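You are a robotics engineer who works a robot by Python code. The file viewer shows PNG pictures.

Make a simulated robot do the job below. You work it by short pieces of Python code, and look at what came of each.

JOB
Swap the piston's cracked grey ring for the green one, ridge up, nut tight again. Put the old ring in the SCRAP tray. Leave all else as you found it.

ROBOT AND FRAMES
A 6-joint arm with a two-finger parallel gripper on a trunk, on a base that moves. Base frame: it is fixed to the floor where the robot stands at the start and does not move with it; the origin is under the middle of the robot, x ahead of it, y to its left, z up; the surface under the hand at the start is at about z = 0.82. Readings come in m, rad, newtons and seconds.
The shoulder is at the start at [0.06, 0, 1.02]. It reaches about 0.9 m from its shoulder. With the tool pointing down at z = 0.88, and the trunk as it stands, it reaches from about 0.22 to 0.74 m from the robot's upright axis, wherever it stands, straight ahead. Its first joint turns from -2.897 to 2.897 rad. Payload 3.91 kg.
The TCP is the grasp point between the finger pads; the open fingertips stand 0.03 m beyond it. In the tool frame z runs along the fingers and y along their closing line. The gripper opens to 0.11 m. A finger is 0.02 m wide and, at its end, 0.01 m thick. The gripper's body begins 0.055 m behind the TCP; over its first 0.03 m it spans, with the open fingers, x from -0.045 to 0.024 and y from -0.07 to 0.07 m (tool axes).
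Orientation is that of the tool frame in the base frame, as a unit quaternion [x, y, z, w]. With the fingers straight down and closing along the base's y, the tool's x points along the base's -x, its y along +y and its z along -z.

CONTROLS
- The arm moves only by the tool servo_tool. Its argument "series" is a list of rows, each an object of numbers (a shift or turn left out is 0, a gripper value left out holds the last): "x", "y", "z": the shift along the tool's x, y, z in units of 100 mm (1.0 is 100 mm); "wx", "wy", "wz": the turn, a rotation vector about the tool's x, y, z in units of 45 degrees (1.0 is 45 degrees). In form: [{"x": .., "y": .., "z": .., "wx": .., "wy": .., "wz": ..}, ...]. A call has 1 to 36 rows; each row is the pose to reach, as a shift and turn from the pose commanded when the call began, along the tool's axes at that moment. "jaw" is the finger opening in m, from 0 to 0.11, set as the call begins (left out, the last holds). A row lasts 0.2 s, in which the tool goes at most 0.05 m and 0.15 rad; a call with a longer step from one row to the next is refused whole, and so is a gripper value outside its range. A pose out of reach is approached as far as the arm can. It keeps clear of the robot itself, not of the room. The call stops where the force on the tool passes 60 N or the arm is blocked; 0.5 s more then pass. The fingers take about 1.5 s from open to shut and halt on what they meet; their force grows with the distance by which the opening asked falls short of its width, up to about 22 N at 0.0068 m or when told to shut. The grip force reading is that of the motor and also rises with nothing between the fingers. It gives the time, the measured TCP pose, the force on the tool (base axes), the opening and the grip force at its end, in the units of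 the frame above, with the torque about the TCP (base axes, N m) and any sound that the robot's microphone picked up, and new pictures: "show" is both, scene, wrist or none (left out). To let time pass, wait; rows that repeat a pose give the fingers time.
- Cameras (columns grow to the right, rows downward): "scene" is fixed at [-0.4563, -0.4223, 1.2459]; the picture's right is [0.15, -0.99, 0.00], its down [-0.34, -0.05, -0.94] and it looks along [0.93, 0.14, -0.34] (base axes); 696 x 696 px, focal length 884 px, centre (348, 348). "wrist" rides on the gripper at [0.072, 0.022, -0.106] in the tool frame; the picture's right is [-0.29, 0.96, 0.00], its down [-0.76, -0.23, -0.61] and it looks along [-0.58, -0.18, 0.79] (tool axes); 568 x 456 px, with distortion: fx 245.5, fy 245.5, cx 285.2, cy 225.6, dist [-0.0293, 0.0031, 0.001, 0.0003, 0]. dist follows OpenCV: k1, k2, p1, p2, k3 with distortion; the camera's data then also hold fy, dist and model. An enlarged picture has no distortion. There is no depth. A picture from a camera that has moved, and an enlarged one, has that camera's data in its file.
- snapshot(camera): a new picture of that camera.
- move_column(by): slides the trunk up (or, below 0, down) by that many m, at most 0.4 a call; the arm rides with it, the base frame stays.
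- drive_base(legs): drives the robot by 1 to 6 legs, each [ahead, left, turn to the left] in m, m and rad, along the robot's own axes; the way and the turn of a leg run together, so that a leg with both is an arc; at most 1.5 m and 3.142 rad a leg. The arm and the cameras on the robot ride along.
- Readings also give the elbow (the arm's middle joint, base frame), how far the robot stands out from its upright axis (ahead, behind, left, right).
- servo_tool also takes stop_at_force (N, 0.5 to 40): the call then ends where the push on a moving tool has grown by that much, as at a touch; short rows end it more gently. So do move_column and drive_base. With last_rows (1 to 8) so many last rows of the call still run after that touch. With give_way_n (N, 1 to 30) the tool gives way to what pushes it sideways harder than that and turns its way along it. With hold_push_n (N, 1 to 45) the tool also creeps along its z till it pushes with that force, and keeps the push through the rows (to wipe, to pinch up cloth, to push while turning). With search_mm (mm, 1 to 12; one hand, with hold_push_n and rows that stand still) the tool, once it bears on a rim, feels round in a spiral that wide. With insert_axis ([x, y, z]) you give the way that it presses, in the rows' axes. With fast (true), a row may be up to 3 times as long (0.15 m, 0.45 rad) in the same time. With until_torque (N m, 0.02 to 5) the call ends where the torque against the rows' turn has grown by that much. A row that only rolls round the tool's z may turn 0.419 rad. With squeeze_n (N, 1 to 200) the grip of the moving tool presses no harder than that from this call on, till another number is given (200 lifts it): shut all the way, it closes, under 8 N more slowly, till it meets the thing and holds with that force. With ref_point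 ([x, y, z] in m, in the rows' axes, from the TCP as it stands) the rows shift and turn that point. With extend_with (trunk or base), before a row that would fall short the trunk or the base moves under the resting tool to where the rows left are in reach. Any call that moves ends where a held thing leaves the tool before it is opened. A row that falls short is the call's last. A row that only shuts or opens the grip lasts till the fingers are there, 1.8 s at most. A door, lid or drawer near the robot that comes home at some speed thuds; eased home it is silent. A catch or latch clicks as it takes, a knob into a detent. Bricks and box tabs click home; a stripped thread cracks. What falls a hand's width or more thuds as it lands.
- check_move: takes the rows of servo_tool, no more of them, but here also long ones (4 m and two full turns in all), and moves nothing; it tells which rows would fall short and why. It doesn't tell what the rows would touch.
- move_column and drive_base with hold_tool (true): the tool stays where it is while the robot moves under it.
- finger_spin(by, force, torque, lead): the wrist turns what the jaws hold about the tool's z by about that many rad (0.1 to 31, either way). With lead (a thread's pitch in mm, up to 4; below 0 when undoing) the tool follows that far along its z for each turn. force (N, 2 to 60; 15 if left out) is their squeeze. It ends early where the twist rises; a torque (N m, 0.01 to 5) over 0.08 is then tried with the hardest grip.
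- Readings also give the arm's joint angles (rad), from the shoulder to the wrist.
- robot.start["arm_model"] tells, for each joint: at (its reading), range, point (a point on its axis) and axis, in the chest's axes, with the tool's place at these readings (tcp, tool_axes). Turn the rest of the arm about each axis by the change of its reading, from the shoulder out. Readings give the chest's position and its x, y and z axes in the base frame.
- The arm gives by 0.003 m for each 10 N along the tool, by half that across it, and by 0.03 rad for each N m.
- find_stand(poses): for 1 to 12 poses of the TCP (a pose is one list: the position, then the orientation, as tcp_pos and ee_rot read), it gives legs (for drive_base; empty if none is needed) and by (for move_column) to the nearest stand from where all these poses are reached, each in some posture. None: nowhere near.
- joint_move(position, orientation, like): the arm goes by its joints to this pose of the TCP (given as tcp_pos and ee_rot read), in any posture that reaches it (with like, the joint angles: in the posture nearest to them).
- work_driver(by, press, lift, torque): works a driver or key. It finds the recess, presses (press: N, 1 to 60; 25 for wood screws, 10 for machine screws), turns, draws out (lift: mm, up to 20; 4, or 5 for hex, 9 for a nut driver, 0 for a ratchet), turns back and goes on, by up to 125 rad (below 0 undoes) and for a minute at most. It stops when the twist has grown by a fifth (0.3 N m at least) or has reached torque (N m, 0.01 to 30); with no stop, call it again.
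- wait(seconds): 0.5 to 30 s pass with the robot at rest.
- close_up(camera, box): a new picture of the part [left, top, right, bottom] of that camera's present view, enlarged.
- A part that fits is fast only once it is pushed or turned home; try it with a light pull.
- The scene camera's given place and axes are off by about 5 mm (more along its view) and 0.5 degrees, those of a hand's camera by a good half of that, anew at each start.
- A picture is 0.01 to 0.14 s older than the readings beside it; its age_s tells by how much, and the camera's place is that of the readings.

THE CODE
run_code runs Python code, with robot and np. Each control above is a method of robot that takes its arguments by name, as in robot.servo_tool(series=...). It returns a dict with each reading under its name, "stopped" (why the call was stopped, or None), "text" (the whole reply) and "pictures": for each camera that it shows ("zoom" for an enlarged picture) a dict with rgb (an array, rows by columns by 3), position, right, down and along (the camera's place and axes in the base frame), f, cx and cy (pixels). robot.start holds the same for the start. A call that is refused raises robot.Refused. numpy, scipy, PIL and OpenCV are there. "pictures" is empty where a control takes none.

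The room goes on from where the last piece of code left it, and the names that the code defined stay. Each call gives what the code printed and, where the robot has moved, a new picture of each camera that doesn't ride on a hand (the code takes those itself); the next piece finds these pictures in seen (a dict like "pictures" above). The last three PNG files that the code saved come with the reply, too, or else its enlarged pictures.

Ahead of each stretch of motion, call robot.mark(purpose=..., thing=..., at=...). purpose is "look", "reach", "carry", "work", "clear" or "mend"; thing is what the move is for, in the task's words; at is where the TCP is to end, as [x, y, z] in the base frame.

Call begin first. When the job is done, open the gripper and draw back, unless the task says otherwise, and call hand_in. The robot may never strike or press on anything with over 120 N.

Request:
begin()

```text
The code runs in /workdir/runs/start0.
clock: 0.0
tcp_pos: [0.4149, -0.2216, 1.1676]
ee_rot: [0.0, 1.0, 0.0, 0.001]
wrist_force: [0.6, 0.8, 0.2]
torque: [0.0, 0.02, 0.0]
finger_gap: 0.1099
grip_force: 0.0
joint angles: [0.559, 0.304, 0.0, 1.187, 0.0, 1.649, -0.559]
elbow: [0.1271, -0.043, 1.3762]
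trunk travel left (down, up): [-0.46, 0.13]
robot x, y, heading: [0.0004, 0.0014, 0.002]
stands out: [0.468, 0.296, 0.296, 0.296]
chest position: [0.0, -0.0002, 1.0211]
chest axes: [[1.0, 0.0, -0.0004], [0.0, 1.0, 0.0], [0.0004, 0.0, 1.0]]
at 0 s; pictures: scene
```

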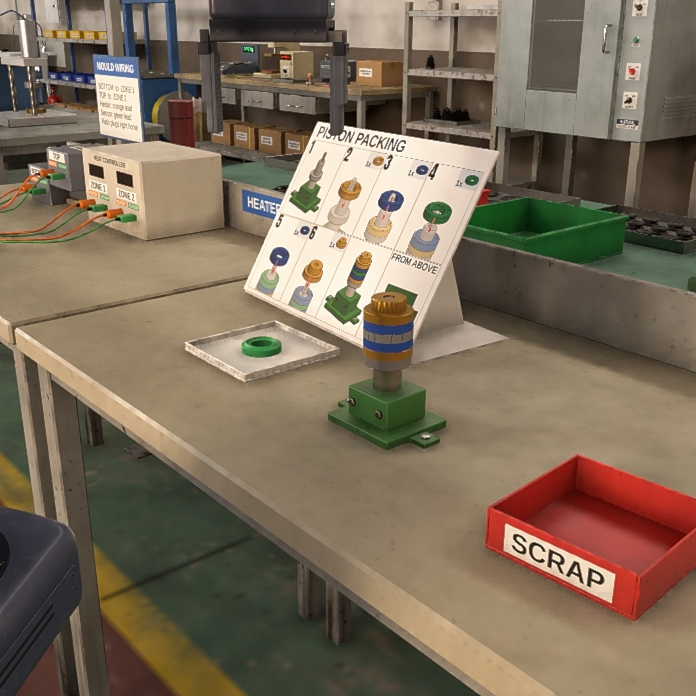

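```python
from PIL import Image
import json
print({k:v for k,v in robot.start.items() if k not in('pictures',)})
def sv(p,n): Image.fromarray(p['rgb']).save(n)
a=robot.close_up(camera='scene',box=[240,110,510,380]); sv(a['pictures']['zoom'],'a.png')
a=robot.close_up(camera='scene',box=[310,280,480,450]); sv(a['pictures']['zoom'],'b.png')
a=robot.snapshot(camera='wrist'); sv(a['pictures']['wrist'],'c.png')
print({k:v for k,v in a['pictures']['wrist'].items() if k!='rgb'})
```

```text
{'stopped': None, 'text': 'clock: 0.0\ntcp_pos: [0.4149, -0.2216, 1.1676]\nee_rot: [0.0, 1.0, 0.0, 0.001]\nwrist_force: [0.6, 0.8, 0.2]\ntorque: [0.0, 0.02, 0.0]\nfinger_gap: 0.1099\ngrip_force: 0.0\njoint angles: [0.559, 0.304, 0.0, 1.187, 0.0, 1.649, -0.559]\nelbow: [0.1271, -0.043, 1.3762]\ntrunk travel left (down, up): [-0.46, 0.13]\nrobot x, y, heading: [0.0004, 0.0014, 0.002]\nstands out: [0.468, 0.296, 0.296, 0.296]\nchest position: [0.0, -0.0002, 1.0211]\nchest axes: [[1.0, 0.0, -0.0004], [0.0, 1.0, 0.0], [0.0004, 0.0, 1.0]]', 'clock': 0.0, 'tcp_pos': [0.4149, -0.2216, 1.1676], 'ee_rot': [0.0, 1.0, 0.0, 0.001], 'wrist_force': [0.6, 0.8, 0.2], 'torque': [0.0, 0.02, 0.0], 'finger_gap': 0.1099, 'grip_force': 0.0, 'joint angles': [0.559, 0.304, 0.0, 1.187, 0.0, 1.649, -0.559], 'elbow': [0.1271, -0.043, 1.3762], 'trunk travel left (down, up)': [-0.46, 0.13], 'robot x, y, heading': [0.0004, 0.0014, 0.002], 'stands out': [0.468, 0.296, 0.296, 0.296], 'chest position': [0.0, -0.0002, 1.0211], 'chest axes': [[1.0, 0.0, -0.0004], [0.0, 1.0, 0.0], [0.0004, 0.0, 1.0]], 'arm_model': {'at': [0.55798, 0.30439, 0.0, 1.1877, 0.0, 1.64969, -0.55798], 'range': [[-2.86234, 2.86234], [-1.46608, 2.05949], [0.0, 0.0], [0.03491, 2.6529], [-2.86234, 2.86234], [-2.00713, 2.00713], [-3.00197, 3.00197]], 'point':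 [[0.0597, 0.0, -0.1654], [0.0596, 0.0, 0.0002], [0.0873, -0.0173, 0.1044], [0.1277, -0.0426, 0.3565], [0.2206, -0.1006, 0.3351], [0.4139, -0.2212, 0.3531], [0.4139, -0.2212, 0.2831]], 'axis': [[0.0004, 0.0, -1.0], [0.5295, 0.8483, 0.0002], [0.0, 0.0, 0.0], [0.5295, 0.8483, 0.0002], [0.8456, -0.5279, 0.0791], [0.5295, 0.8483, 0.0001], [0.0003, 0.0, -1.0]], 'slides': [False, False, False, False, False, False, False], 'tcp': [0.4139, -0.2212, 0.1481], 'tool_axes': [[-1.0, 0.0001, -0.0003], [0.0001, 1.0, 0.0], [0.0003, 0.0, -1.0]]}}
{'position': array([ 0.3441, -0.1985,  1.2735]), 'right': array([ 0.2904,  0.9569, -0.0015]), 'down': array([ 0.76  , -0.2297,  0.6078]), 'along': array([ 0.5813, -0.1777, -0.794 ]), 'f': 245.5, 'cx': 285.2, 'cy': 225.6, 'fy': 245.5, 'dist': array([-0.0293,  0.0031,  0.001 ,  0.0003,  0.    ]), 'model': 'radial', 'age_s': 0.045}
at 0 s; pictures: a.png, b.png, c.png
```

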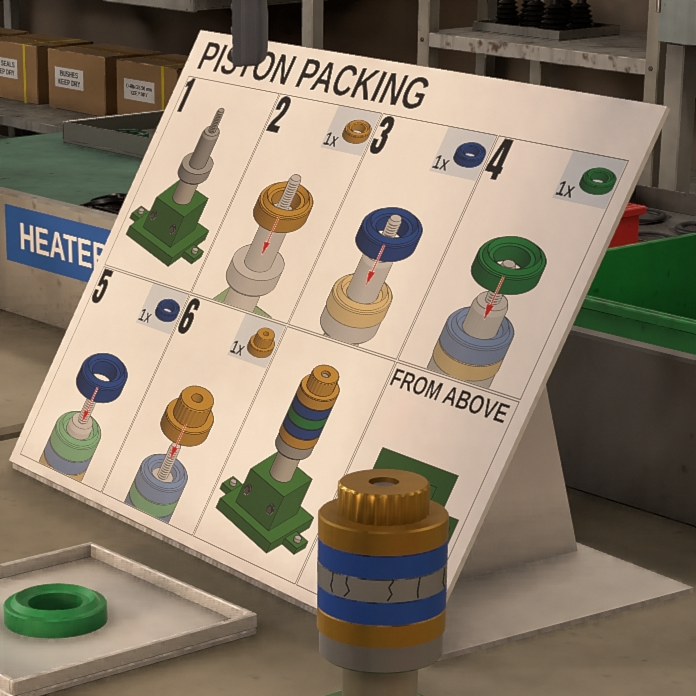

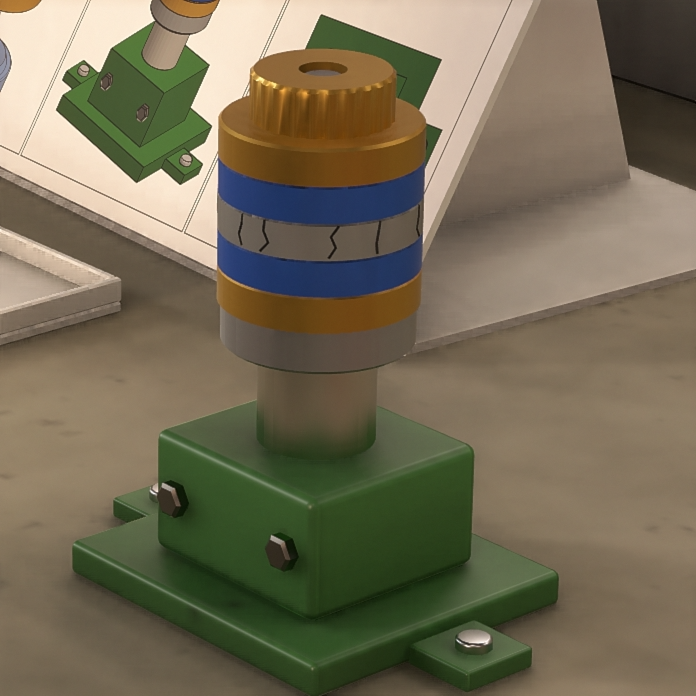

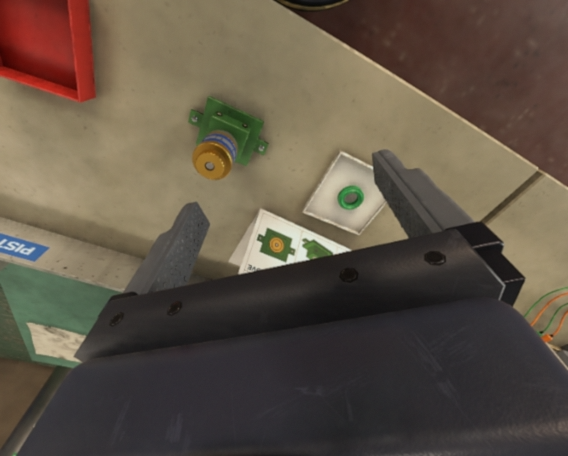

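```python
a=robot.close_up(camera='scene',box=[230,316,294,380]); sv(a['pictures']['zoom'],'a.png'); Zg=a['pictures']['zoom']
print({k:v for k,v in Zg.items() if k!='rgb'})
a=robot.close_up(camera='scene',box=[355,150,485,280]); sv(a['pictures']['zoom'],'b.png')
a=robot.close_up(camera='scene',box=[245,205,375,335]); sv(a['pictures']['zoom'],'c.png')
print({k:v for k,v in robot.start['pictures']['scene'].items() if k!='rgb'})
```

```text
{'position': array([-0.4563, -0.4223,  1.2459]), 'right': array([ 0.1522, -0.9883,  0.    ]), 'down': array([-0.3369, -0.0519, -0.9401]), 'along': array([ 0.9291,  0.1431, -0.3409]), 'f': 9609.1, 'cx': 1283.2, 'cy': 348.0, 'age_s': 0.092}
{'position': array([-0.4563, -0.4223,  1.2459]), 'right': array([ 0.1522, -0.9883,  0.    ]), 'down': array([-0.3369, -0.0519, -0.9401]), 'along': array([ 0.9291,  0.1431, -0.3409]), 'f': 883.6, 'cx': 348.0, 'cy': 348.0, 'age_s': 0.092}
at 0 s; pictures: a.png, b.png, c.png
```

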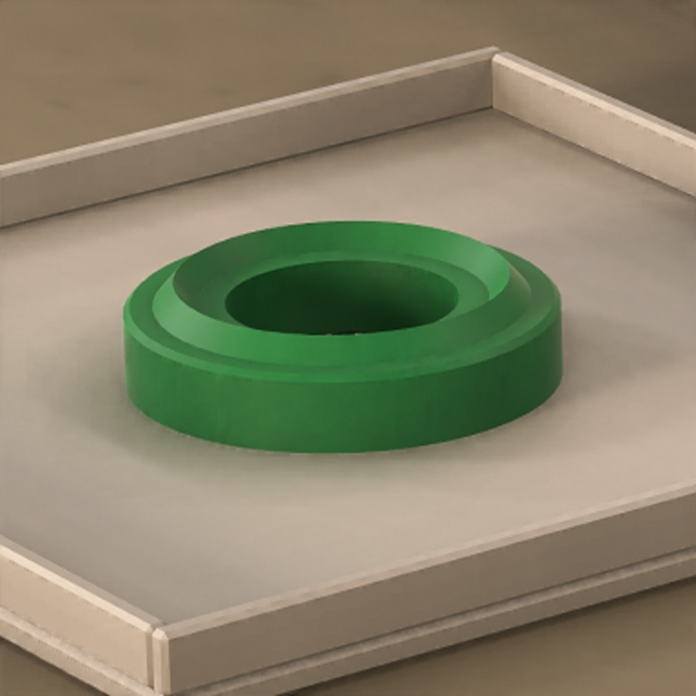

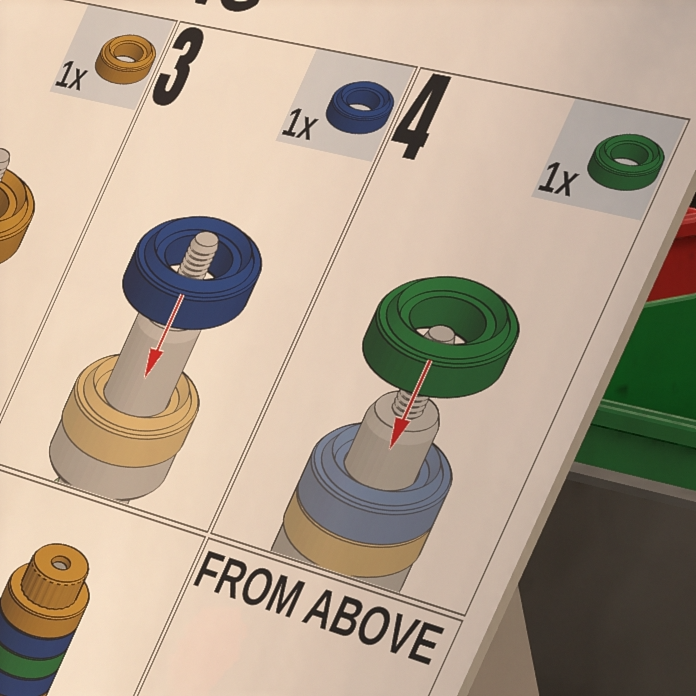

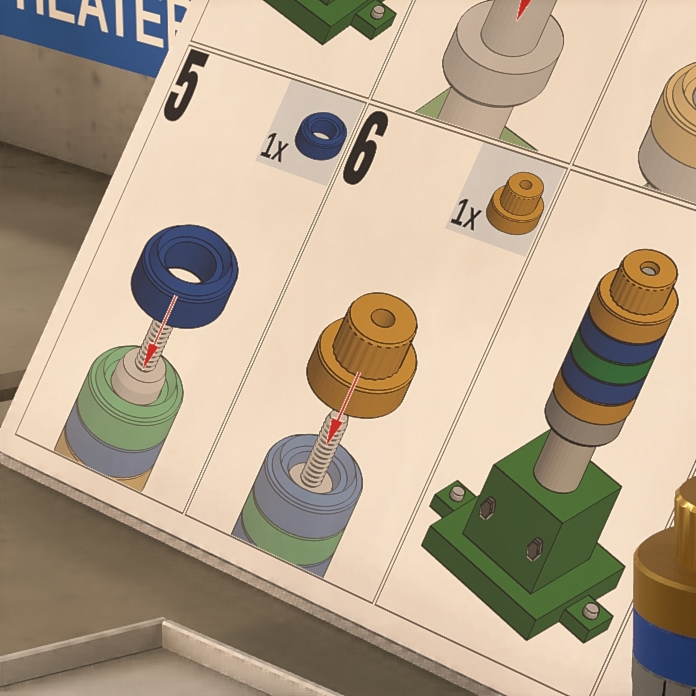

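```python
a=robot.close_up(camera='wrist',box=[180,90,280,190]); W1=a['pictures']['zoom']; sv(W1,'a.png')
a=robot.close_up(camera='wrist',box=[295,140,395,240]); W2=a['pictures']['zoom']; sv(W2,'b.png')
a=robot.close_up(camera='scene',box=[338,282,438,382]); S1=a['pictures']['zoom']; sv(S1,'c.png')
for p in (W1,W2,S1): print({k:(v if k!='rgb' else v.shape) for k,v in p.items()})
```

```text
{'position': array([ 0.3441, -0.1985,  1.2735]), 'right': array([ 0.2904,  0.9569, -0.0015]), 'down': array([ 0.76  , -0.2297,  0.6078]), 'along': array([ 0.5813, -0.1777, -0.794 ]), 'f': 1088.6, 'cx': 532.5, 'cy': 611.1, 'age_s': 0.045, 'rgb': (453, 568, 3)}
{'position': array([ 0.3441, -0.1985,  1.2735]), 'right': array([ 0.2904,  0.9569, -0.0015]), 'down': array([ 0.76  , -0.2297,  0.6078]), 'along': array([ 0.5813, -0.1777, -0.794 ]), 'f': 1102.5, 'cx': 13.1, 'cy': 388.4, 'age_s': 0.045, 'rgb': (453, 568, 3)}
{'position': array([-0.4563, -0.4223,  1.2459]), 'right': array([ 0.1522, -0.9883,  0.    ]), 'down': array([-0.3369, -0.0519, -0.9401]), 'along': array([ 0.9291,  0.1431, -0.3409]), 'f': 6149.8, 'cx': 69.6, 'cy': 459.4, 'age_s': 0.092, 'rgb': (696, 696, 3)}
at 0 s; pictures: a.png, b.png, c.png
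```

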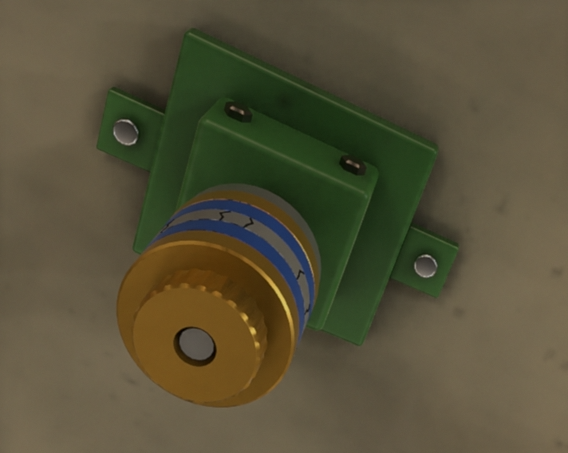

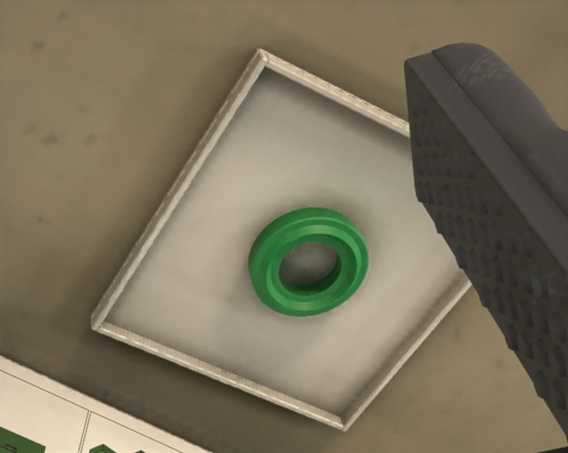

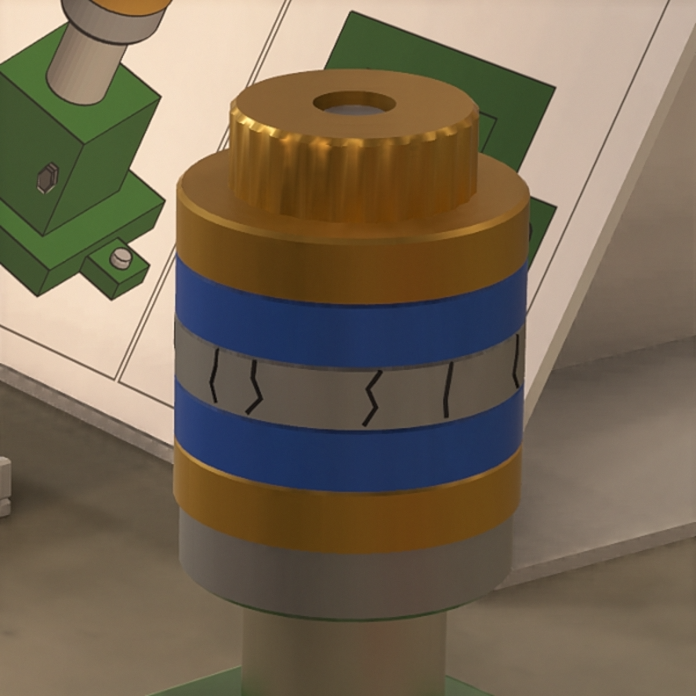

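```python
def ray(p,u,v):
    d=p['along']+p['right']*(u-p['cx'])/p['f']+p['down']*(v-p['cy'])/p.get('fy',p['f'])
    return np.array(p['position'],float),d/np.linalg.norm(d)
def tri(*rs):
    A=np.zeros((3,3));b=np.zeros(3)
    for o,d in rs:
        M=np.eye(3)-np.outer(d,d);A+=M;b+=M@o
    x=np.linalg.solve(A,b)
    return x,[float(np.linalg.norm(np.cross(x-o,d))) for o,d in rs]
def onz(p,u,v,z):
    o,d=ray(p,u,v); return o+d*(z-o[2])/d[2]
def proj(p,X):
    q=np.asarray(X)-p['position']; z=q@p['along']
    return np.stack([p['cx']+p['f']*(q@p['right'])/z,p['cy']+p.get('fy',p['f'])*(q@p['down'])/z],-1)
S0=robot.start['pictures']['scene']
n,e=tri(ray(S1,354.5,102.5),ray(W1,195,346)); print('nut top',n,e)
g,e=tri(ray(Zg,342,279),ray(W2,310,266)); print('green',g,e)
Sb=dict(S0); k=696/170; Sb['f']=S0['f']*k; Sb['cx']=(348-310)*k; Sb['cy']=(348-280)*k
print('screw',tri(ray(Sb,474,638),ray(W1,125,132)))
print('screw2',tri(ray(Sb,163,489),ray(W1,426,266)))
print('plate corner',tri(ray(Sb,315,667),ray(W1,189,31)))
print('plate corner2',tri(ray(Sb,73,543),ray(W1,437,150)))
print('tray corner',tri(ray(Zg,158,628),ray(W2,261,50)), tri(ray(Zg,497,49),ray(W2,345,429)))
dn=(n-S1['position'])@S1['along']; print(dn,'nut knurl dia',250*dn/S1['f'],'ring dia',352*(dn+.01)/S1['f'], 'hole',84*dn/S1['f'])
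dg=(g-Zg['position'])@Zg['along']; print(dg,'green dia',440*dg/Zg['f'],'hole',235*dg/Zg['f'])
# heights along the near side
hd=n[:2]-S1['position'][:2]; hd/=np.linalg.norm(hd)
def zat(p,u,v,xy):
    o,d=ray(p,u,v); t=np.linalg.norm(xy-o[:2])/np.linalg.norm(d[:2]); return o[2]+t*d[2]
for nm,v in [('flange top',240),('fl bottom',304),('blue bot',368),('grey bot',429),('blue2 bot',492),('brass bot',554)]:
    print(nm,zat(S1,352,v,n[:2]-hd*0.025))
print('knurl bottom',zat(S1,352,222,n[:2]-hd*0.0175),'top',zat(S1,352,140,n[:2]-hd*0.017))
hg=g[:2]-S1['position'][:2]; hg/=np.linalg.norm(hg)
print([zat(Zg,342,v,g[:2]-hg*0.025) for v in (380,453)])
for uv in [(489,506),(578,456),(638,574),(486,545),(635,620)]: print(uv,onz(S0,*uv,0.82),onz(S0,*uv,0.86))
```

```text
nut top [ 0.43992672 -0.32897981  0.97783059] [0.000863396215380496, 0.0008633962153805309]
green [ 0.62349725 -0.14329254  0.85291657] [0.0039222827334088346, 0.003922282733408879]
screw (array([ 0.40043997, -0.37566042,  0.83730458]), [0.0015321850319946902, 0.0015321850319946386])
screw2 (array([ 0.48028879, -0.28296143,  0.83971299]), [0.0028705328281150434, 0.002870532828115078])
plate corner (array([ 0.37678144, -0.3365676 ,  0.83728967]), [0.001366701623295025, 0.001366701623295168])
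plate corner2 (array([ 0.43991707, -0.2638592 ,  0.83924912]), [0.0025925505163702507, 0.0025925505163703283])
tray corner (array([ 0.52282733, -0.14732963,  0.84642167]), [0.004340891347679256, 0.004340891347679299]) (array([ 0.72512538, -0.13886156,  0.84960414]), [0.00392665287258886, 0.003926652872588818])
0.9374232262501585 nut knurl dia 0.03810787449389242 ring dia 0.054228263624842406 hole 0.012804245829947854
1.1771336454146926 green dia 0.053900865219683916 hole 0.028787962105967544
flange top 0.9634451971334443
fl bottom 0.953367224541356
blue bot 0.943213785656893
grey bot 0.9334652677215367
blue2 bot 0.9233235578288896
brass bot 0.9132690410003548
knurl bottom 0.9638722164064213 top 0.9766060855354548
[np.float64(0.8485730957120572), np.float64(0.8392152091964319)]
(489, 506) [ 0.29102445 -0.44228781  0.82      ] [ 0.22083666 -0.44041058  0.86      ]
(578, 456) [ 0.41038242 -0.53489097  0.82      ] [ 0.32898468 -0.52431656  0.86      ]
(638, 574) [ 0.19782938 -0.56481882  0.82      ] [ 0.13639436 -0.55143363  0.86      ]
(486, 545) [ 0.2227906  -0.43995747  0.82      ] [ 0.15901125 -0.43829911  0.86      ]
(635, 620) [ 0.13483655 -0.55331079  0.82      ] [ 0.07931774 -0.54100642  0.86      ]
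at 0 s; pictures: none, as the robot has not moved
```

```python
from scipy.spatial.transform import Rotation as R
import cv2
st=robot.start
def tips(st):
    Rm=R.from_quat(st['ee_rot']).as_matrix(); p=np.array(st['tcp_pos']); gp=st['finger_gap']/2
    return np.array([p+Rm@np.array([x,s*(gp+t),0.03]) for s in(-1,1) for t in (0,0.01) for x in(-0.01,0.01)])
def ov(p,X,n,col=(255,0,0)):
    im=p['rgb'].copy()
    for u,v in proj(p,X):
        if abs(u)<5000 and abs(v)<5000: cv2.circle(im,(int(round(u*16-8)),int(round(v*16-8))),24,col,-1,cv2.LINE_AA,4)
    Image.fromarray(im).save(n)
SF0=robot.close_up(camera='scene',box=[190,0,360,170])['pictures']['zoom']; ov(SF0,tips(st),'a.png'); print(proj(SF0,tips(st)))
WF1=robot.close_up(camera='wrist',box=[130,190,230,290])['pictures']['zoom']; ov(WF1,tips(st),'b.png'); print(proj(WF1,tips(st))[:4])
WF2=robot.close_up(camera='wrist',box=[360,135,460,235])['pictures']['zoom']; ov(WF2,tips(st),'c.png'); print(proj(WF2,tips(st))[4:])
```

```text
[[605.97174968 588.37365769]
 [592.25123805 598.8404993 ]
 [646.75963088 589.15139166]
 [633.90039964 599.65257956]
 [166.33257331 579.99071858]
 [143.51565919 590.0910001 ]
 [127.09701162 579.24258388]
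 [103.48492216 589.31047607]]
[[427.66901069 140.82679256]
 [362.57420674  32.85988336]
 [369.48034109 155.84273984]
 [300.86872868  50.17823523]]
[[117.57831173 203.05134769]
 [104.89310407  64.81674404]
 [193.17030819 183.54436392]
 [186.77008667  41.8370275 ]]
at 0 s; pictures: a.png, b.png, c.png
```

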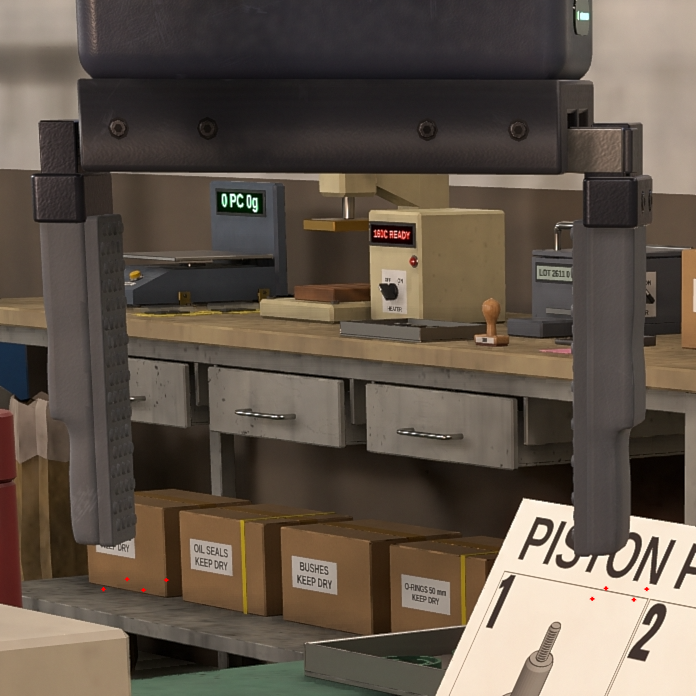

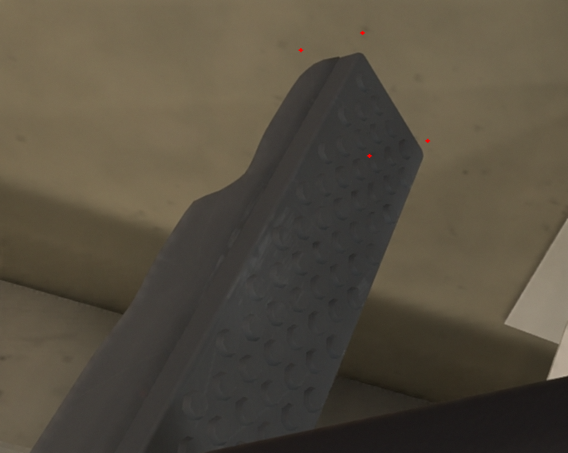

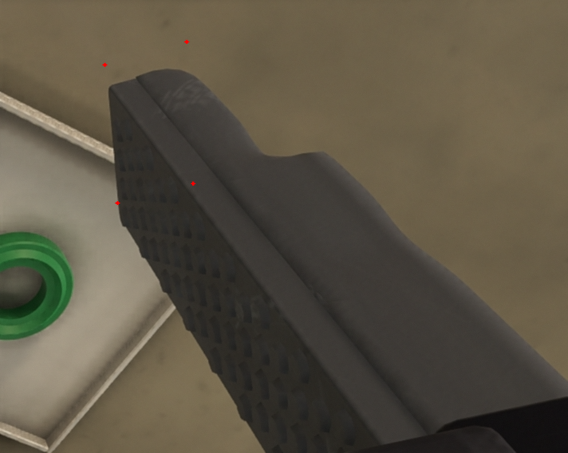

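```python
from scipy.optimize import least_squares
def tag(p,cam,st):
    p['cam']=cam; p['Rt']=R.from_quat(st['ee_rot']).as_matrix(); p['pt']=np.array(st['tcp_pos']); p['gap']=st['finger_gap']; return p
for p in (S0,S1,Sb,Zg,SF0): tag(p,'scene',st)
for p in (W1,W2,WF1,WF2): tag(p,'wrist',st)
CAL=np.zeros(12)
def cor(p,c=None):
    c=CAL if c is None else c
    q=dict(p)
    if p['cam']=='scene': dt=c[0:3]; dR=R.from_rotvec(c[3:6]).as_matrix()
    else: dt=p['Rt']@c[6:9]; dR=R.from_rotvec(p['Rt']@c[9:12]).as_matrix()
    q['position']=p['position']+dt
    for k in('right','down','along'): q[k]=dR@p[k]
    return q
def tp(p,x,y,z): return p['pt']+p['Rt']@np.array([x,y,z])
known=[(WF1,tp(WF1,-.01,-.055,.03),(425,155),3),(WF1,tp(WF1,.01,-.055,.03),(360,51),3),
       (WF2,tp(WF2,-.01,.055,.03),(121,223),3),(WF2,tp(WF2,.01,.055,.03),(108,86),3),
       (SF0,tp(SF0,.01,.055,.03),(113,546),3),(SF0,tp(SF0,-.01,.055,.03),(135,537),3),(SF0,tp(SF0,.01,-.055,.03),(572,555),3)]
ties={'nut':[(S1,(354.5,102.5),2),(W1,(195,346),1)],
 'green':[(Zg,(342,297),4),(W2,(310,266),1.5)],
 'screw':[(Sb,(474,638),2),(W1,(125,132),1)],
 'pc':[(Sb,(315,667),2),(W1,(189,31),1.5)],
 'pc2':[(Sb,(73,543),2),(W1,(437,150),1.5)],
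 'tc':[(Zg,(158,628),4),(W2,(261,50),1.5)],
 'tc2':[(Zg,(497,49),4),(W2,(345,429),1.5)]}
def solve(verbose=True):
    global CAL,PTS
    names=list(ties)
    x0=np.concatenate([CAL]+[tri(*[ray(cor(p),*uv) for p,uv,s in ties[n]])[0] for n in names])
    sig=np.array([.007,.005,.005]+[.009]*3+[.003]*3+[.005]*3)
    def f(x):
        c=x[:12]; r=[c/sig]
        for p,X,uv,s in known: r.append((proj(cor(p,c),X)-uv)/s)
        for i,n in enumerate(names):
            for p,uv,s in ties[n]: r.append((proj(cor(p,c),x[12+3*i:15+3*i])-uv)/s)
        return np.concatenate(r)
    s=least_squares(f,x0,x_scale=0.001)
    CAL=s.x[:12]; sd=np.sqrt(np.diag(np.linalg.inv(s.jac.T@s.jac)))
    PTS={n:s.x[12+3*i:15+3*i] for i,n in enumerate(names)}
    if verbose:
        print('cal',CAL.round(4)); print('res',s.fun.round(1))
        for i,n in enumerate(names): print(n,PTS[n].round(4),sd[12+3*i:15+3*i].round(4))
solve()
C0=cor(S0)
for uv in [(486,545),(635,620),(245,292),(508,338),(463,321)]: print(uv,onz(C0,*uv,0.82).round(3))
print('edge',[onz(C0,*uv,0.82).round(3) for uv in [(18,328),(300,508),(560,680)]])
a=robot.close_up(camera='scene',box=[200,95,250,145])['pictures']['zoom']; SFa=tag(a,'scene',st); ov(cor(a),tips(st),'a.png')
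a=robot.close_up(camera='scene',box=[312,95,362,145])['pictures']['zoom']; SFb=tag(a,'scene',st); ov(cor(a),tips(st),'b.png')
```

```text
cal [ 0.0095  0.0009 -0.0036 -0.0023  0.0086 -0.0052  0.0016  0.0003  0.002
  0.0005  0.0005 -0.0028]
res [ 1.4  0.2 -0.7 -0.3  1.  -0.6  0.5  0.1  0.7  0.1  0.1 -0.6  0.3  0.7
  0.3 -0.4 -0.4 -0.2 -0.1 -0.3  0.3  0.   0.8 -0.3 -0.8 -0.  -0.4  0.2
 -0.3  0.3 -0.1  0.  -0.1  0.   0.6 -0.3  0.4 -0.3 -0.6  0.2 -0.6  0.4
  0.1 -0.   0.1 -0.1  0.6 -0.   0.6 -0.3 -0.2  0.  -0.3  0.2]
nut [ 0.4415 -0.3331  0.9678] [0.0011 0.0009 0.0014]
green [ 0.6326 -0.1444  0.836 ] [0.0035 0.0016 0.003 ]
screw [ 0.4003 -0.3794  0.8289] [0.0017 0.0014 0.0023]
pc [ 0.3762 -0.34    0.8293] [0.0017 0.0012 0.0023]
pc2 [ 0.4407 -0.2671  0.8297] [0.0018 0.0012 0.0023]
tc [ 0.5257 -0.1495  0.8353] [0.0023 0.0013 0.0025]
tc2 [ 0.7379 -0.1396  0.8327] [0.0053 0.0019 0.0038]
(486, 545) [ 0.214 -0.443  0.82 ]
(635, 620) [ 0.129 -0.554  0.82 ]
(245, 292) [ 0.911 -0.048  0.82 ]
(508, 338) [ 0.748 -0.473  0.82 ]
(463, 321) [ 0.814 -0.408  0.82 ]
edge [array([0.685, 0.232, 0.82 ]), array([ 0.25 , -0.273,  0.82 ]), array([ 0.055, -0.493,  0.82 ])]
at 0 s; pictures: a.png, b.png
```

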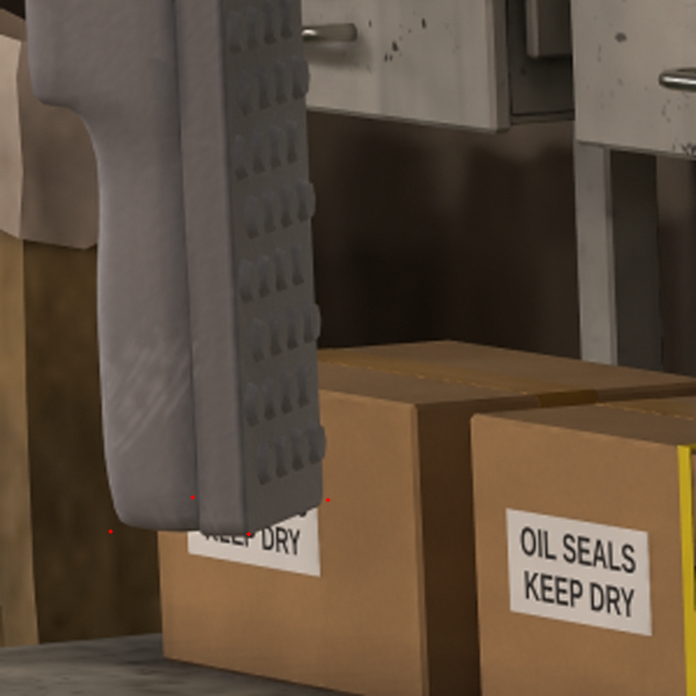

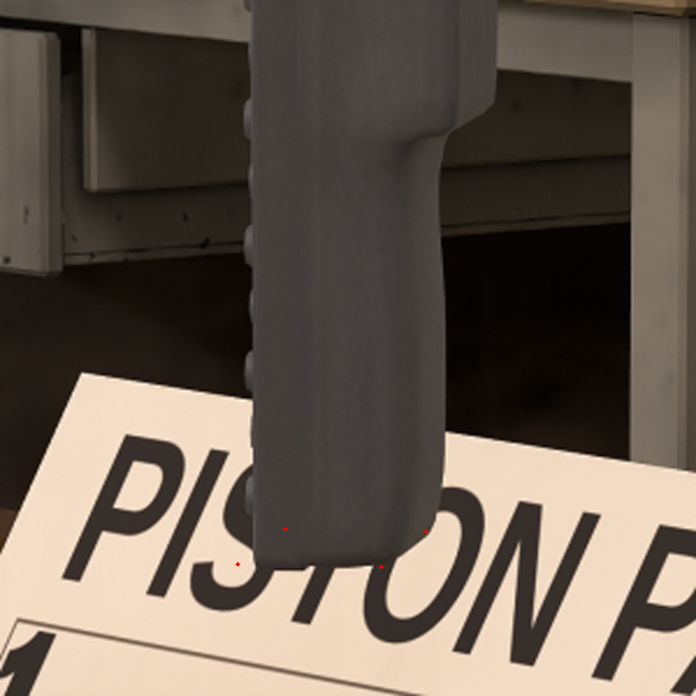

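```python
G=.0556
known=[(WF1,tp(WF1,-.01,-G,.03),(425,155),3),(WF1,tp(WF1,.01,-G,.03),(360,51),3),
       (WF2,tp(WF2,-.01,G,.03),(121,223),3),(WF2,tp(WF2,.01,G,.03),(108,86),3),
       (SFa,tp(SFa,.01,G,.03),(244,537),4),(SFa,tp(SFa,-.01,G,.03),(323,504),4),(SFb,tp(SFb,.01,-G,.03),(254,570),4)]
solve()
from scipy.interpolate import CubicSpline
cur=robot.start
def Rdown(yaw=0): return R.from_euler('z',yaw)*R.from_quat([0,1,0,0])
def rd(r,pr=True):
    global cur
    cur=r
    if pr: print({k:r.get(k) for k in('clock','tcp_pos','ee_rot','wrist_force','torque','finger_gap','grip_force','stopped')}, [l for l in r['text'].split('\n') if 'sound' in l.lower()])
    return r
def rows_for(P,Rs):
    p0=np.array(cur['tcp_pos']); R0=R.from_quat(cur['ee_rot']); out=[]
    for p,Rr in zip(P,Rs):
        d=R0.inv().apply(p-p0)*10; w=(R0.inv()*Rr).as_rotvec()/(np.pi/4)
        out.append(dict(x=float(d[0]),y=float(d[1]),z=float(d[2]),wx=float(w[0]),wy=float(w[1]),wz=float(w[2])))
    return out
def path(way,Rt=None,v=0.04,rad=0.03,nmin=3):
    # polyline with rounded corners, eased at both ends; v = longest step per row
    p0=np.array(cur['tcp_pos']); R0=R.from_quat(cur['ee_rot']); Rt=R0 if Rt is None else Rt
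    W=[p0]+[np.array(w,float) for w in way]; pts=[W[0]]
    for i in range(1,len(W)-1):
        a=W[i-1]-W[i]; b=W[i+1]-W[i]; la,lb=np.linalg.norm(a),np.linalg.norm(b)
        A=W[i]+a/la*min(rad,la/2); B=W[i]+b/lb*min(rad,lb/2)
        for t in np.linspace(0,1,12): pts.append((1-t)**2*A+2*t*(1-t)*W[i]+t*t*B)
    pts.append(W[-1]); pts=np.array(pts)
    s=np.r_[0,np.cumsum(np.linalg.norm(np.diff(pts,axis=0),axis=1))]
    rv=(R0.inv()*Rt).as_rotvec()
    n=int(min(36,max(nmin,np.ceil(1.35*s[-1]/v),np.ceil(1.35*np.linalg.norm(rv)/0.14))))
    t=np.linspace(0,1,401); vel=np.minimum(1,np.minimum(t,1-t)/0.25); u=np.r_[0,np.cumsum((vel[1:]+vel[:-1])/2)]; u/=u[-1]
    uu=np.interp(np.arange(1,n+1)/n,t,u)
    P=np.stack([np.interp(uu*s[-1],s,pts[:,k]) for k in range(3)],1)
    return rows_for(P,[R0*R.from_rotvec(rv*x) for x in uu])
def go(way,Rt=None,v=0.04,rad=0.03,nmin=3,**kw):
    return rd(robot.servo_tool(series=path(way,Rt,v,rad,nmin),**kw))
def zoom(cam,box): return tag(robot.close_up(camera=cam,box=[int(b) for b in box])['pictures']['zoom'],cam,cur)
def snap(cam): return tag(robot.snapshot(camera=cam)['pictures'][cam],cam,cur)
def zoomat(cam,X,half):
    p=cor(snap(cam)); u,v=proj(p,X); h,w=p['rgb'].shape[:2]; hx=half*w/h
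    u=np.clip(u,hx,w-hx); v=np.clip(v,half,h-half)
    return zoom(cam,[u-hx,v-half,u+hx,v+half])
N=PTS['nut']
robot.mark(purpose='reach',thing='piston nut',at=[float(N[0]),float(N[1]),0.986])
go([[N[0],N[1],1.06],[N[0],N[1],1.012]],Rdown(0),jaw=0.062)
W3=zoomat('wrist',N,70); sv(W3,'a.png')
S3=zoom('scene',[318,232,458,372]); ov(cor(S3),tips(cur),'b.png'); sv(snap('wrist'),'c.png')
print(proj(cor(W3),N))
```

```text
cal [ 0.0097  0.0009 -0.0035 -0.0034  0.008  -0.0046  0.0023  0.0007  0.0008
  0.001   0.0007 -0.0023]
res [ 1.4  0.2 -0.7 -0.4  0.9 -0.5  0.8  0.2  0.3  0.2  0.1 -0.5  0.   0.6
  0.2 -0.1 -0.2 -0.4  0.1 -0.1  0.2  0.1  0.3 -0.1 -0.5  0.  -0.1  0.
 -0.1  0.  -0.1  0.  -0.1  0.1  0.6 -0.3  0.4 -0.3 -0.7  0.2 -0.6  0.5
 -0.   0.  -0.   0.   0.4 -0.   0.5 -0.2 -0.2  0.  -0.2  0.1]
nut [ 0.4408 -0.3331  0.9686] [0.0011 0.0006 0.0009]
green [ 0.6323 -0.1443  0.8365] [0.0034 0.0014 0.0026]
screw [ 0.3995 -0.3794  0.83  ] [0.0017 0.001  0.0017]
pc [ 0.3754 -0.3401  0.8302] [0.0016 0.0009 0.0016]
pc2 [ 0.44   -0.2672  0.8305] [0.0018 0.0009 0.0017]
tc [ 0.5253 -0.1495  0.8359] [0.0022 0.0011 0.0019]
tc2 [ 0.7377 -0.1396  0.8333] [0.0051 0.0018 0.0034]
{'clock': 2.4, 'tcp_pos': [0.4411, -0.3331, 1.0134], 'ee_rot': [0.0, 1.0, 0.0, 0.0], 'wrist_force': [-0.4, -0.1, 0.2], 'torque': [0.01, -0.03, -0.02], 'finger_gap': 0.0613, 'grip_force': 0.1, 'stopped': None} []
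[286.43351852 231.52335007]
at 2 s; pictures: scene, a.png, b.png, c.png
```

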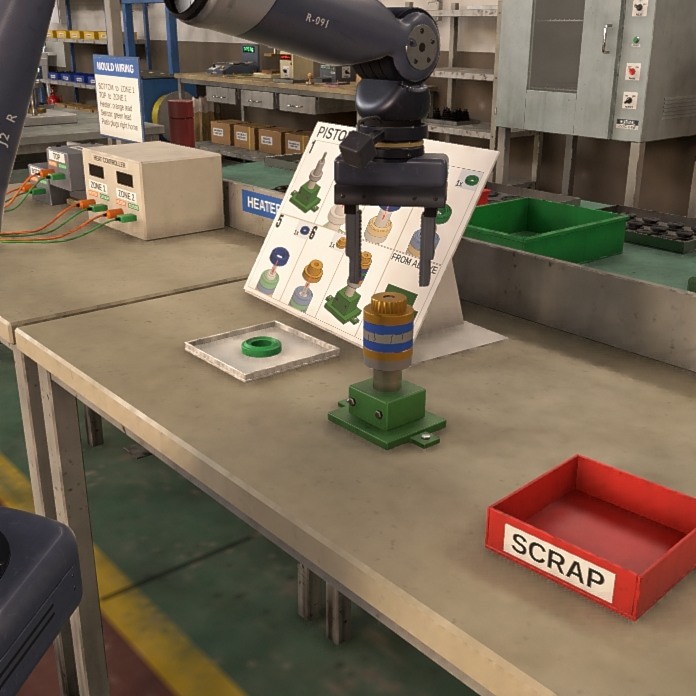

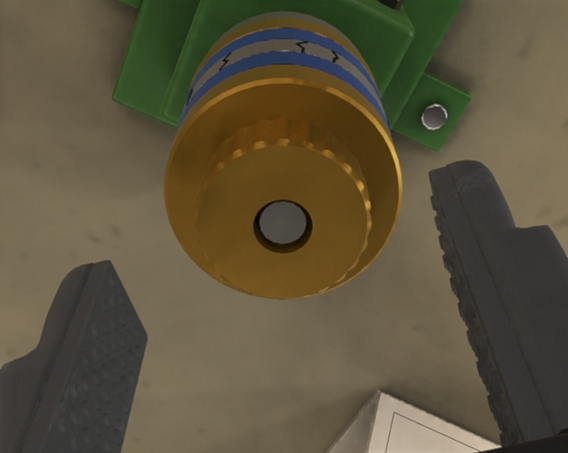

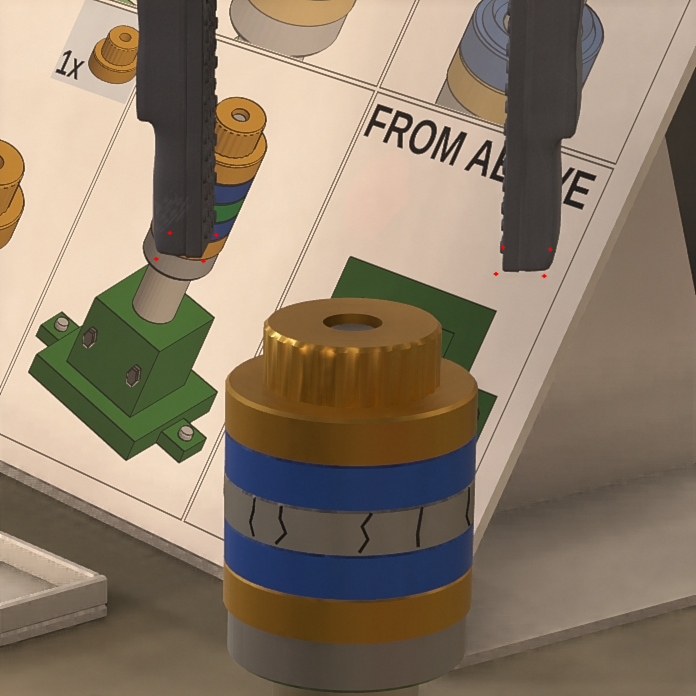

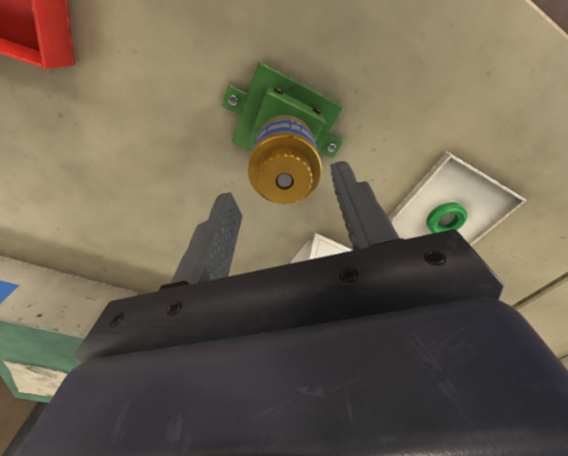

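```python
G3=0.0613/2+.0006
known+=[(W3,tp(W3,.01,-G3,.03),(110,259),2),(W3,tp(W3,-.01,-G3,.03),(149,336),2),(W3,tp(W3,.01,G3,.03),(428,171),2),
 (S3,tp(S3,.01,G3,.03),(201,257),1.5),(S3,tp(S3,.01,-G3,.03),(502,271.5),1.5)]
ties['nut']+=[(W3,(282.5,226),1),(S3,(352.5,322),1.5)]
ties['screw2']=[(W1,(426,266),1),(W3,(434,117),1)]
solve()
W4=zoom('wrist',[215,50,355,162]); sv(W4,'a.png')
W5=zoom('wrist',[390,140,535,256]); sv(W5,'b.png')
print(proj(cor(W4),np.array([PTS[k] for k in('screw','pc','pc2')])),proj(cor(W5),np.array([PTS[k] for k in('green','tc')])))
print(cur['text'])
```

```text
cal [ 0.0094  0.0013 -0.0013 -0.0019  0.011  -0.0053  0.0004  0.0014  0.0003
  0.0018  0.0078 -0.0013]
res [ 1.3  0.3 -0.3 -0.2  1.2 -0.6  0.1  0.5  0.1  0.4  1.6 -0.3 -2.  -0.5
 -2.  -1.6 -1.8 -2.  -1.8 -2.2  0.3  0.2  0.4 -0.3 -0.5 -0.6  2.2  1.3
  2.3  3.1  1.8  2.   0.5  1.1 -1.4 -0.2  0.1  0.1 -0.4 -0.1  0.5  0.1
  0.2 -0.  -0.1  0.  -0.1  0.1  0.8 -0.4  0.5 -0.4 -0.5  0.2 -0.5  0.4
  0.  -0.   0.  -0.   0.5 -0.   0.5 -0.3 -0.2  0.  -0.2  0.1 -0.  -0.2
  0.   0.2]
nut [ 0.4405 -0.3329  0.968 ] [0.0004 0.0002 0.0004]
green [ 0.6304 -0.1443  0.8361] [0.0021 0.0008 0.0018]
screw [ 0.3981 -0.3792  0.8297] [0.0007 0.0005 0.0008]
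pc [ 0.3741 -0.3398  0.8301] [0.0008 0.0005 0.0008]
pc2 [ 0.4387 -0.2668  0.8303] [0.001  0.0005 0.001 ]
tc [ 0.5239 -0.1493  0.8356] [0.0014 0.0006 0.0013]
tc2 [ 0.7348 -0.1398  0.8329] [0.0033 0.0011 0.0025]
screw2 [ 0.4811 -0.2872  0.8269] [0.001  0.0004 0.0021]
[[ 76.7690439  203.6023278 ]
 [182.84757125  49.98123639]
 [516.59268618 231.29074315]] [[228.49723506 317.52909832]
 [245.03845133  56.55544004]]
clock: 2.4
tcp_pos: [0.4411, -0.3331, 1.0134]
ee_rot: [0.0, 1.0, 0.0, 0.0]
wrist_force: [-0.4, -0.1, 0.2]
torque: [0.01, -0.03, -0.02]
finger_gap: 0.0613
grip_force: 0.1
joint angles: [0.721, 0.623, 0.0, 1.204, -0.002, 1.316, -0.719]
elbow: [0.2011, -0.1248, 1.332]
joints allow a turn about the tool's z of: [3.665, -2.269]
trunk travel left (down, up): [-0.46, 0.13]
robot x, y, heading: [0.0004, 0.0014, 0.002]
stands out: [0.495, 0.296, 0.296, 0.39]
chest position: [0.0002, -0.0005, 1.0211]
chest axes: [[1.0, 0.0, -0.0006], [0.0, 1.0, 0.0003], [0.0006, -0.0003, 1.0]]
at 2 s; pictures: a.png, b.png
```

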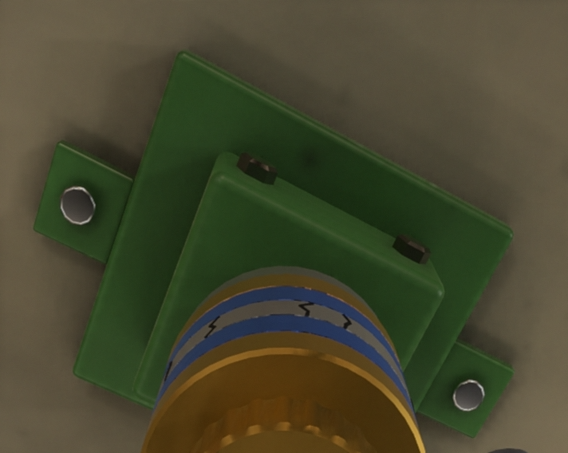

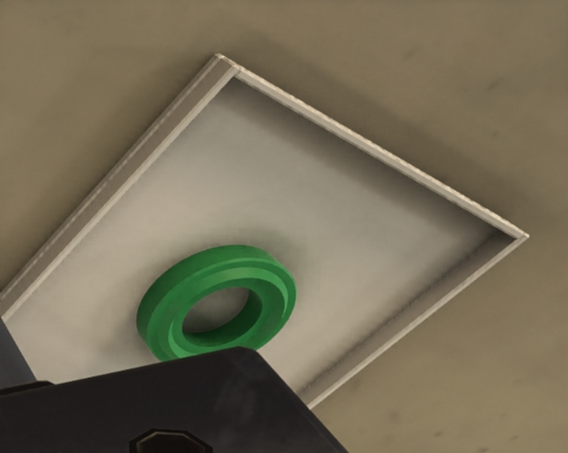

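```python
for p in (W1,W3):
    print((p['Rt'].T@(p['position']-p['pt'])).round(4),[(p['Rt'].T@p[k]).round(4) for k in('right','down','along')])
ties['screw']+=[(W4,(78,205),1)]; ties['pc']+=[(W4,(182,52),1.5)]; ties['pc2']+=[(W4,(512,233),1.5)]; ties['green']+=[(W5,(223,316),2)]
solve()
N=PTS['nut']; C1=cor(S1); hd=N[:2]-C1['position'][:2]; hd/=np.linalg.norm(hd)
dn=(N-C1['position'])@C1['along']; print('dia',250*dn/S1['f'],352*(dn+.01)/S1['f'])
for nm,v in [('flange top',240),('fl bottom',304),('blue bot',368),('grey bot',429),('blue2 bot',492),('brass bot',554)]:
    print(nm,round(zat(C1,352,v,N[:2]-hd*0.027),4))
print('knurl bottom',zat(C1,352,222,N[:2]-hd*0.019))
print((PTS['screw']+PTS['screw2'])/2)
```

```text
[ 0.0706  0.0231 -0.106 ] [array([-0.2904,  0.9569,  0.0021]), array([-0.7612, -0.2297, -0.6063]), array([-0.5797, -0.1777,  0.7952])]
[ 0.0721  0.0215 -0.1055] [array([-0.2889,  0.9574,  0.0011]), array([-0.7625, -0.2293, -0.6051]), array([-0.579 , -0.1756,  0.7962])]
cal [ 0.0099  0.002   0.0022 -0.003   0.0148 -0.006   0.0007  0.0014  0.
  0.001   0.006  -0.0009]
res [ 1.4  0.4  0.4 -0.3  1.6 -0.7  0.2  0.5  0.   0.2  1.2 -0.2 -1.7 -0.7
 -1.7 -1.6 -2.2 -2.2 -2.2 -2.2  0.3  0.1  0.4 -0.6 -0.3 -0.3  2.4  1.3
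  2.5  2.9  1.5  2.   0.4  0.7 -1.7 -0.4  0.1  0.2 -0.4 -0.4  0.5  0.3
  0.1  0.   0.1  0.3 -0.4 -0.1  0.6  0.4  0.4 -0.3  0.9 -0.2 -0.4 -0.1
 -0.4  0.3 -0.8  0.6  0.3 -0.1  0.8  0.4 -0.8  0.2  1.2 -0.1  0.3 -0.
  0.3 -0.2 -0.2  0.  -0.2  0.1 -0.  -0.4  0.   0.4]
nut [ 0.4407 -0.333   0.9678] [0.0003 0.0002 0.0004]
green [ 0.6327 -0.1439  0.8338] [0.0016 0.0008 0.0014]
screw [ 0.3987 -0.3791  0.8291] [0.0004 0.0004 0.0007]
pc [ 0.3746 -0.3399  0.8295] [0.0005 0.0004 0.0007]
pc2 [ 0.4394 -0.2672  0.8292] [0.0006 0.0004 0.0008]
tc [ 0.5252 -0.1489  0.8342] [0.0012 0.0006 0.0011]
tc2 [ 0.7388 -0.1391  0.8298] [0.0026 0.001  0.002 ]
screw2 [ 0.4816 -0.287   0.8268] [0.0009 0.0004 0.0021]
dia 0.03787993568054589 0.05390732577565049
flange top 0.955
fl bottom 0.9449
blue bot 0.9348
grey bot 0.9251
blue2 bot 0.915
brass bot 0.9049
knurl bottom 0.9551139130245471
[ 0.44013121 -0.33308823  0.82791413]
at 2 s; pictures: none, as the robot has not moved
```

```python
AX=np.array([0.4416,-0.3326])
robot.mark(purpose='reach',thing='piston nut',at=[0.4416,-0.3326,0.987])
go([[AX[0],AX[1],0.987]],Rdown(0),v=0.012,jaw=0.047)
W6=zoomat('wrist',N,60); sv(W6,'a.png')
S4=zoom('scene',[338,262,438,362]); ov(cor(S4),tips(cur),'b.png')
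print((W6['Rt'].T@(W6['position']-W6['pt'])).round(4))
```

```text
{'clock': 3.3, 'tcp_pos': [0.4406, -0.3328, 0.9862], 'ee_rot': [0.0, 1.0, 0.0, -0.002], 'wrist_force': [0.0, -0.3, -1.4], 'torque': [-0.01, 0.03, 0.01], 'finger_gap': 0.0464, 'grip_force': 0.1, 'stopped': None} []
[ 0.0704  0.0209 -0.1051]
at 3 s; pictures: scene, a.png, b.png
```

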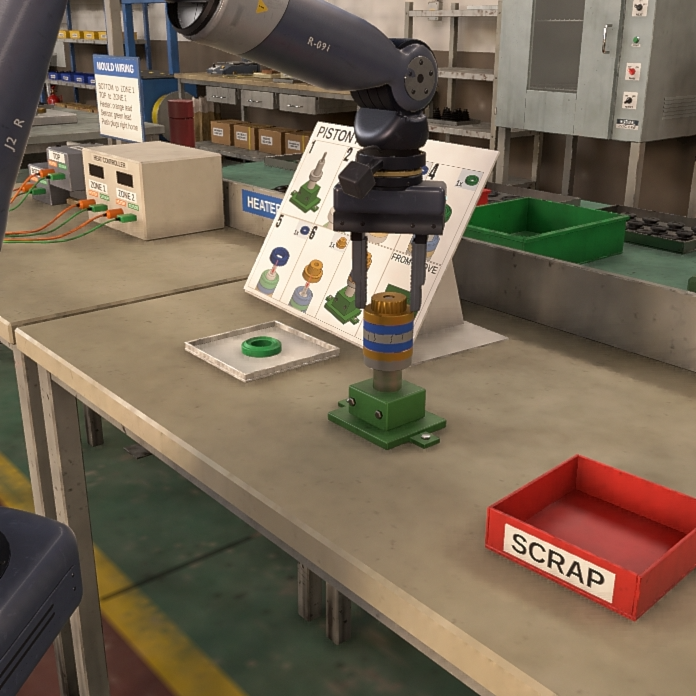

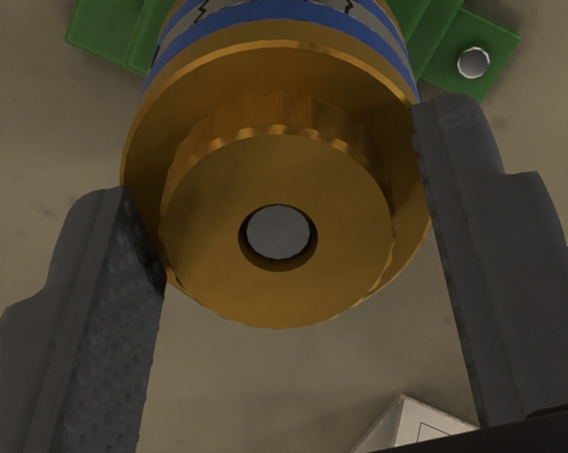

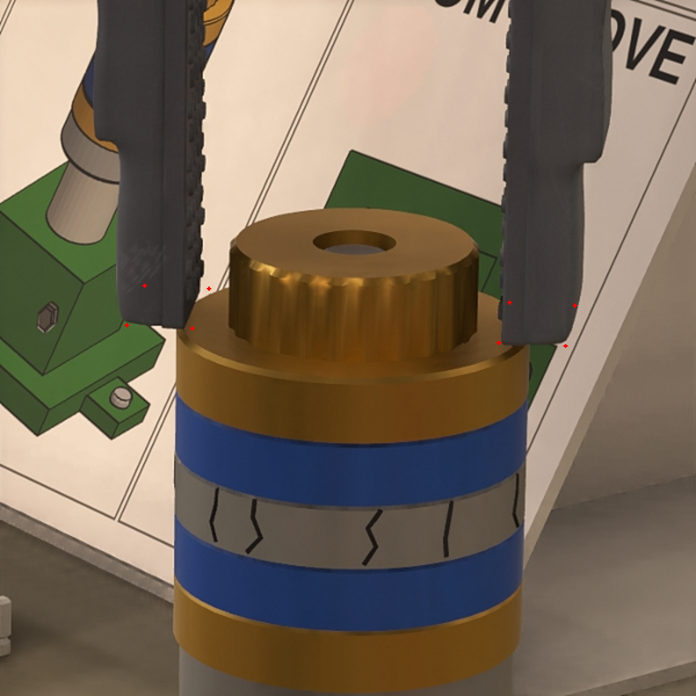

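```python
MP=np.array([0.072,0.022,-0.106])
MR=R.from_matrix(np.mean([np.array([p['Rt'].T@p[k] for k in('right','down','along')]).T for p in (W1,W3,W6)],0)).as_matrix()
TC=np.zeros(6)
def toolcam(p,c=None):
    c=TC if c is None else c
    q=dict(p); M=R.from_rotvec(c[3:6]).as_matrix()@MR
    q['position']=MP+c[:3]; q['right'],q['down'],q['along']=M.T; return q
fo=[(WF1,-1,-1,.11,(425,155)),(WF1,1,-1,.11,(360,51)),(WF2,-1,1,.11,(121,223)),(WF2,1,1,.11,(108,86)),
    (W3,1,-1,.0613,(110,259)),(W3,-1,-1,.0613,(149,336)),(W3,1,1,.0613,(428,171)),(W6,1,-1,.0464,(125,185)),(W6,1,1,.0464,(410,106))]
def f(c):
    r=[c[:6]/np.array([.003]*3+[.005]*3),[(c[6]-.0006)/.001,(c[7]-.01)/.0005]]
    for p,sx,sy,g,uv in fo: r.append((proj(toolcam(p,c),[sx*c[7],sy*(g/2+c[6]),.03])-uv)/1.5)
    return np.concatenate(r)
s=least_squares(f,np.r_[np.zeros(7),.01],x_scale=.001); TC=s.x[:6]; print(s.x.round(4),s.fun.round(1))
for z in (0.0175,0.0185,0.0195): print(z,onz(toolcam(W6),278,237.5,z).round(4), np.linalg.norm(onz(toolcam(W6),160,237.5,z)-onz(toolcam(W6),394,230,z)))
print(onz(toolcam(W3),282.5,226,0.045).round(4))
def circ(c,r,n=48): 
    t=np.linspace(0,2*np.pi,n,endpoint=False); return np.c_[c[0]+r*np.cos(t),c[1]+r*np.sin(t),np.full(n,c[2])]
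c=onz(toolcam(W6),278,237.5,.0185)
ov(toolcam(W6),np.r_[circ(c,.019),circ(c+[0,0,.0135],.027),circ(c+[0,0,.023],.027)],'a.png')
```

```text
[ 0.0016  0.0017 -0.0001  0.0017  0.     -0.0036  0.001   0.01  ] [ 0.5  0.6 -0.   0.3  0.  -0.7  0.4 -0.1 -0.2  0.6  0.6 -0.2 -0.3 -1.1
  0.6  0.5 -0.2 -0.3 -0.   1.3 -0.   0.4 -0.2 -0.8 -0.4  0. ]
0.0175 [ 0.0001 -0.0003  0.0175] 0.03681646269101157
0.0185 [-0.0005 -0.0005  0.0185] 0.03711432188629648
0.0195 [-0.0011 -0.0007  0.0195] 0.0374121810815814
[-0.0003  0.0007  0.045 ]
at 3 s; pictures: a.png
```

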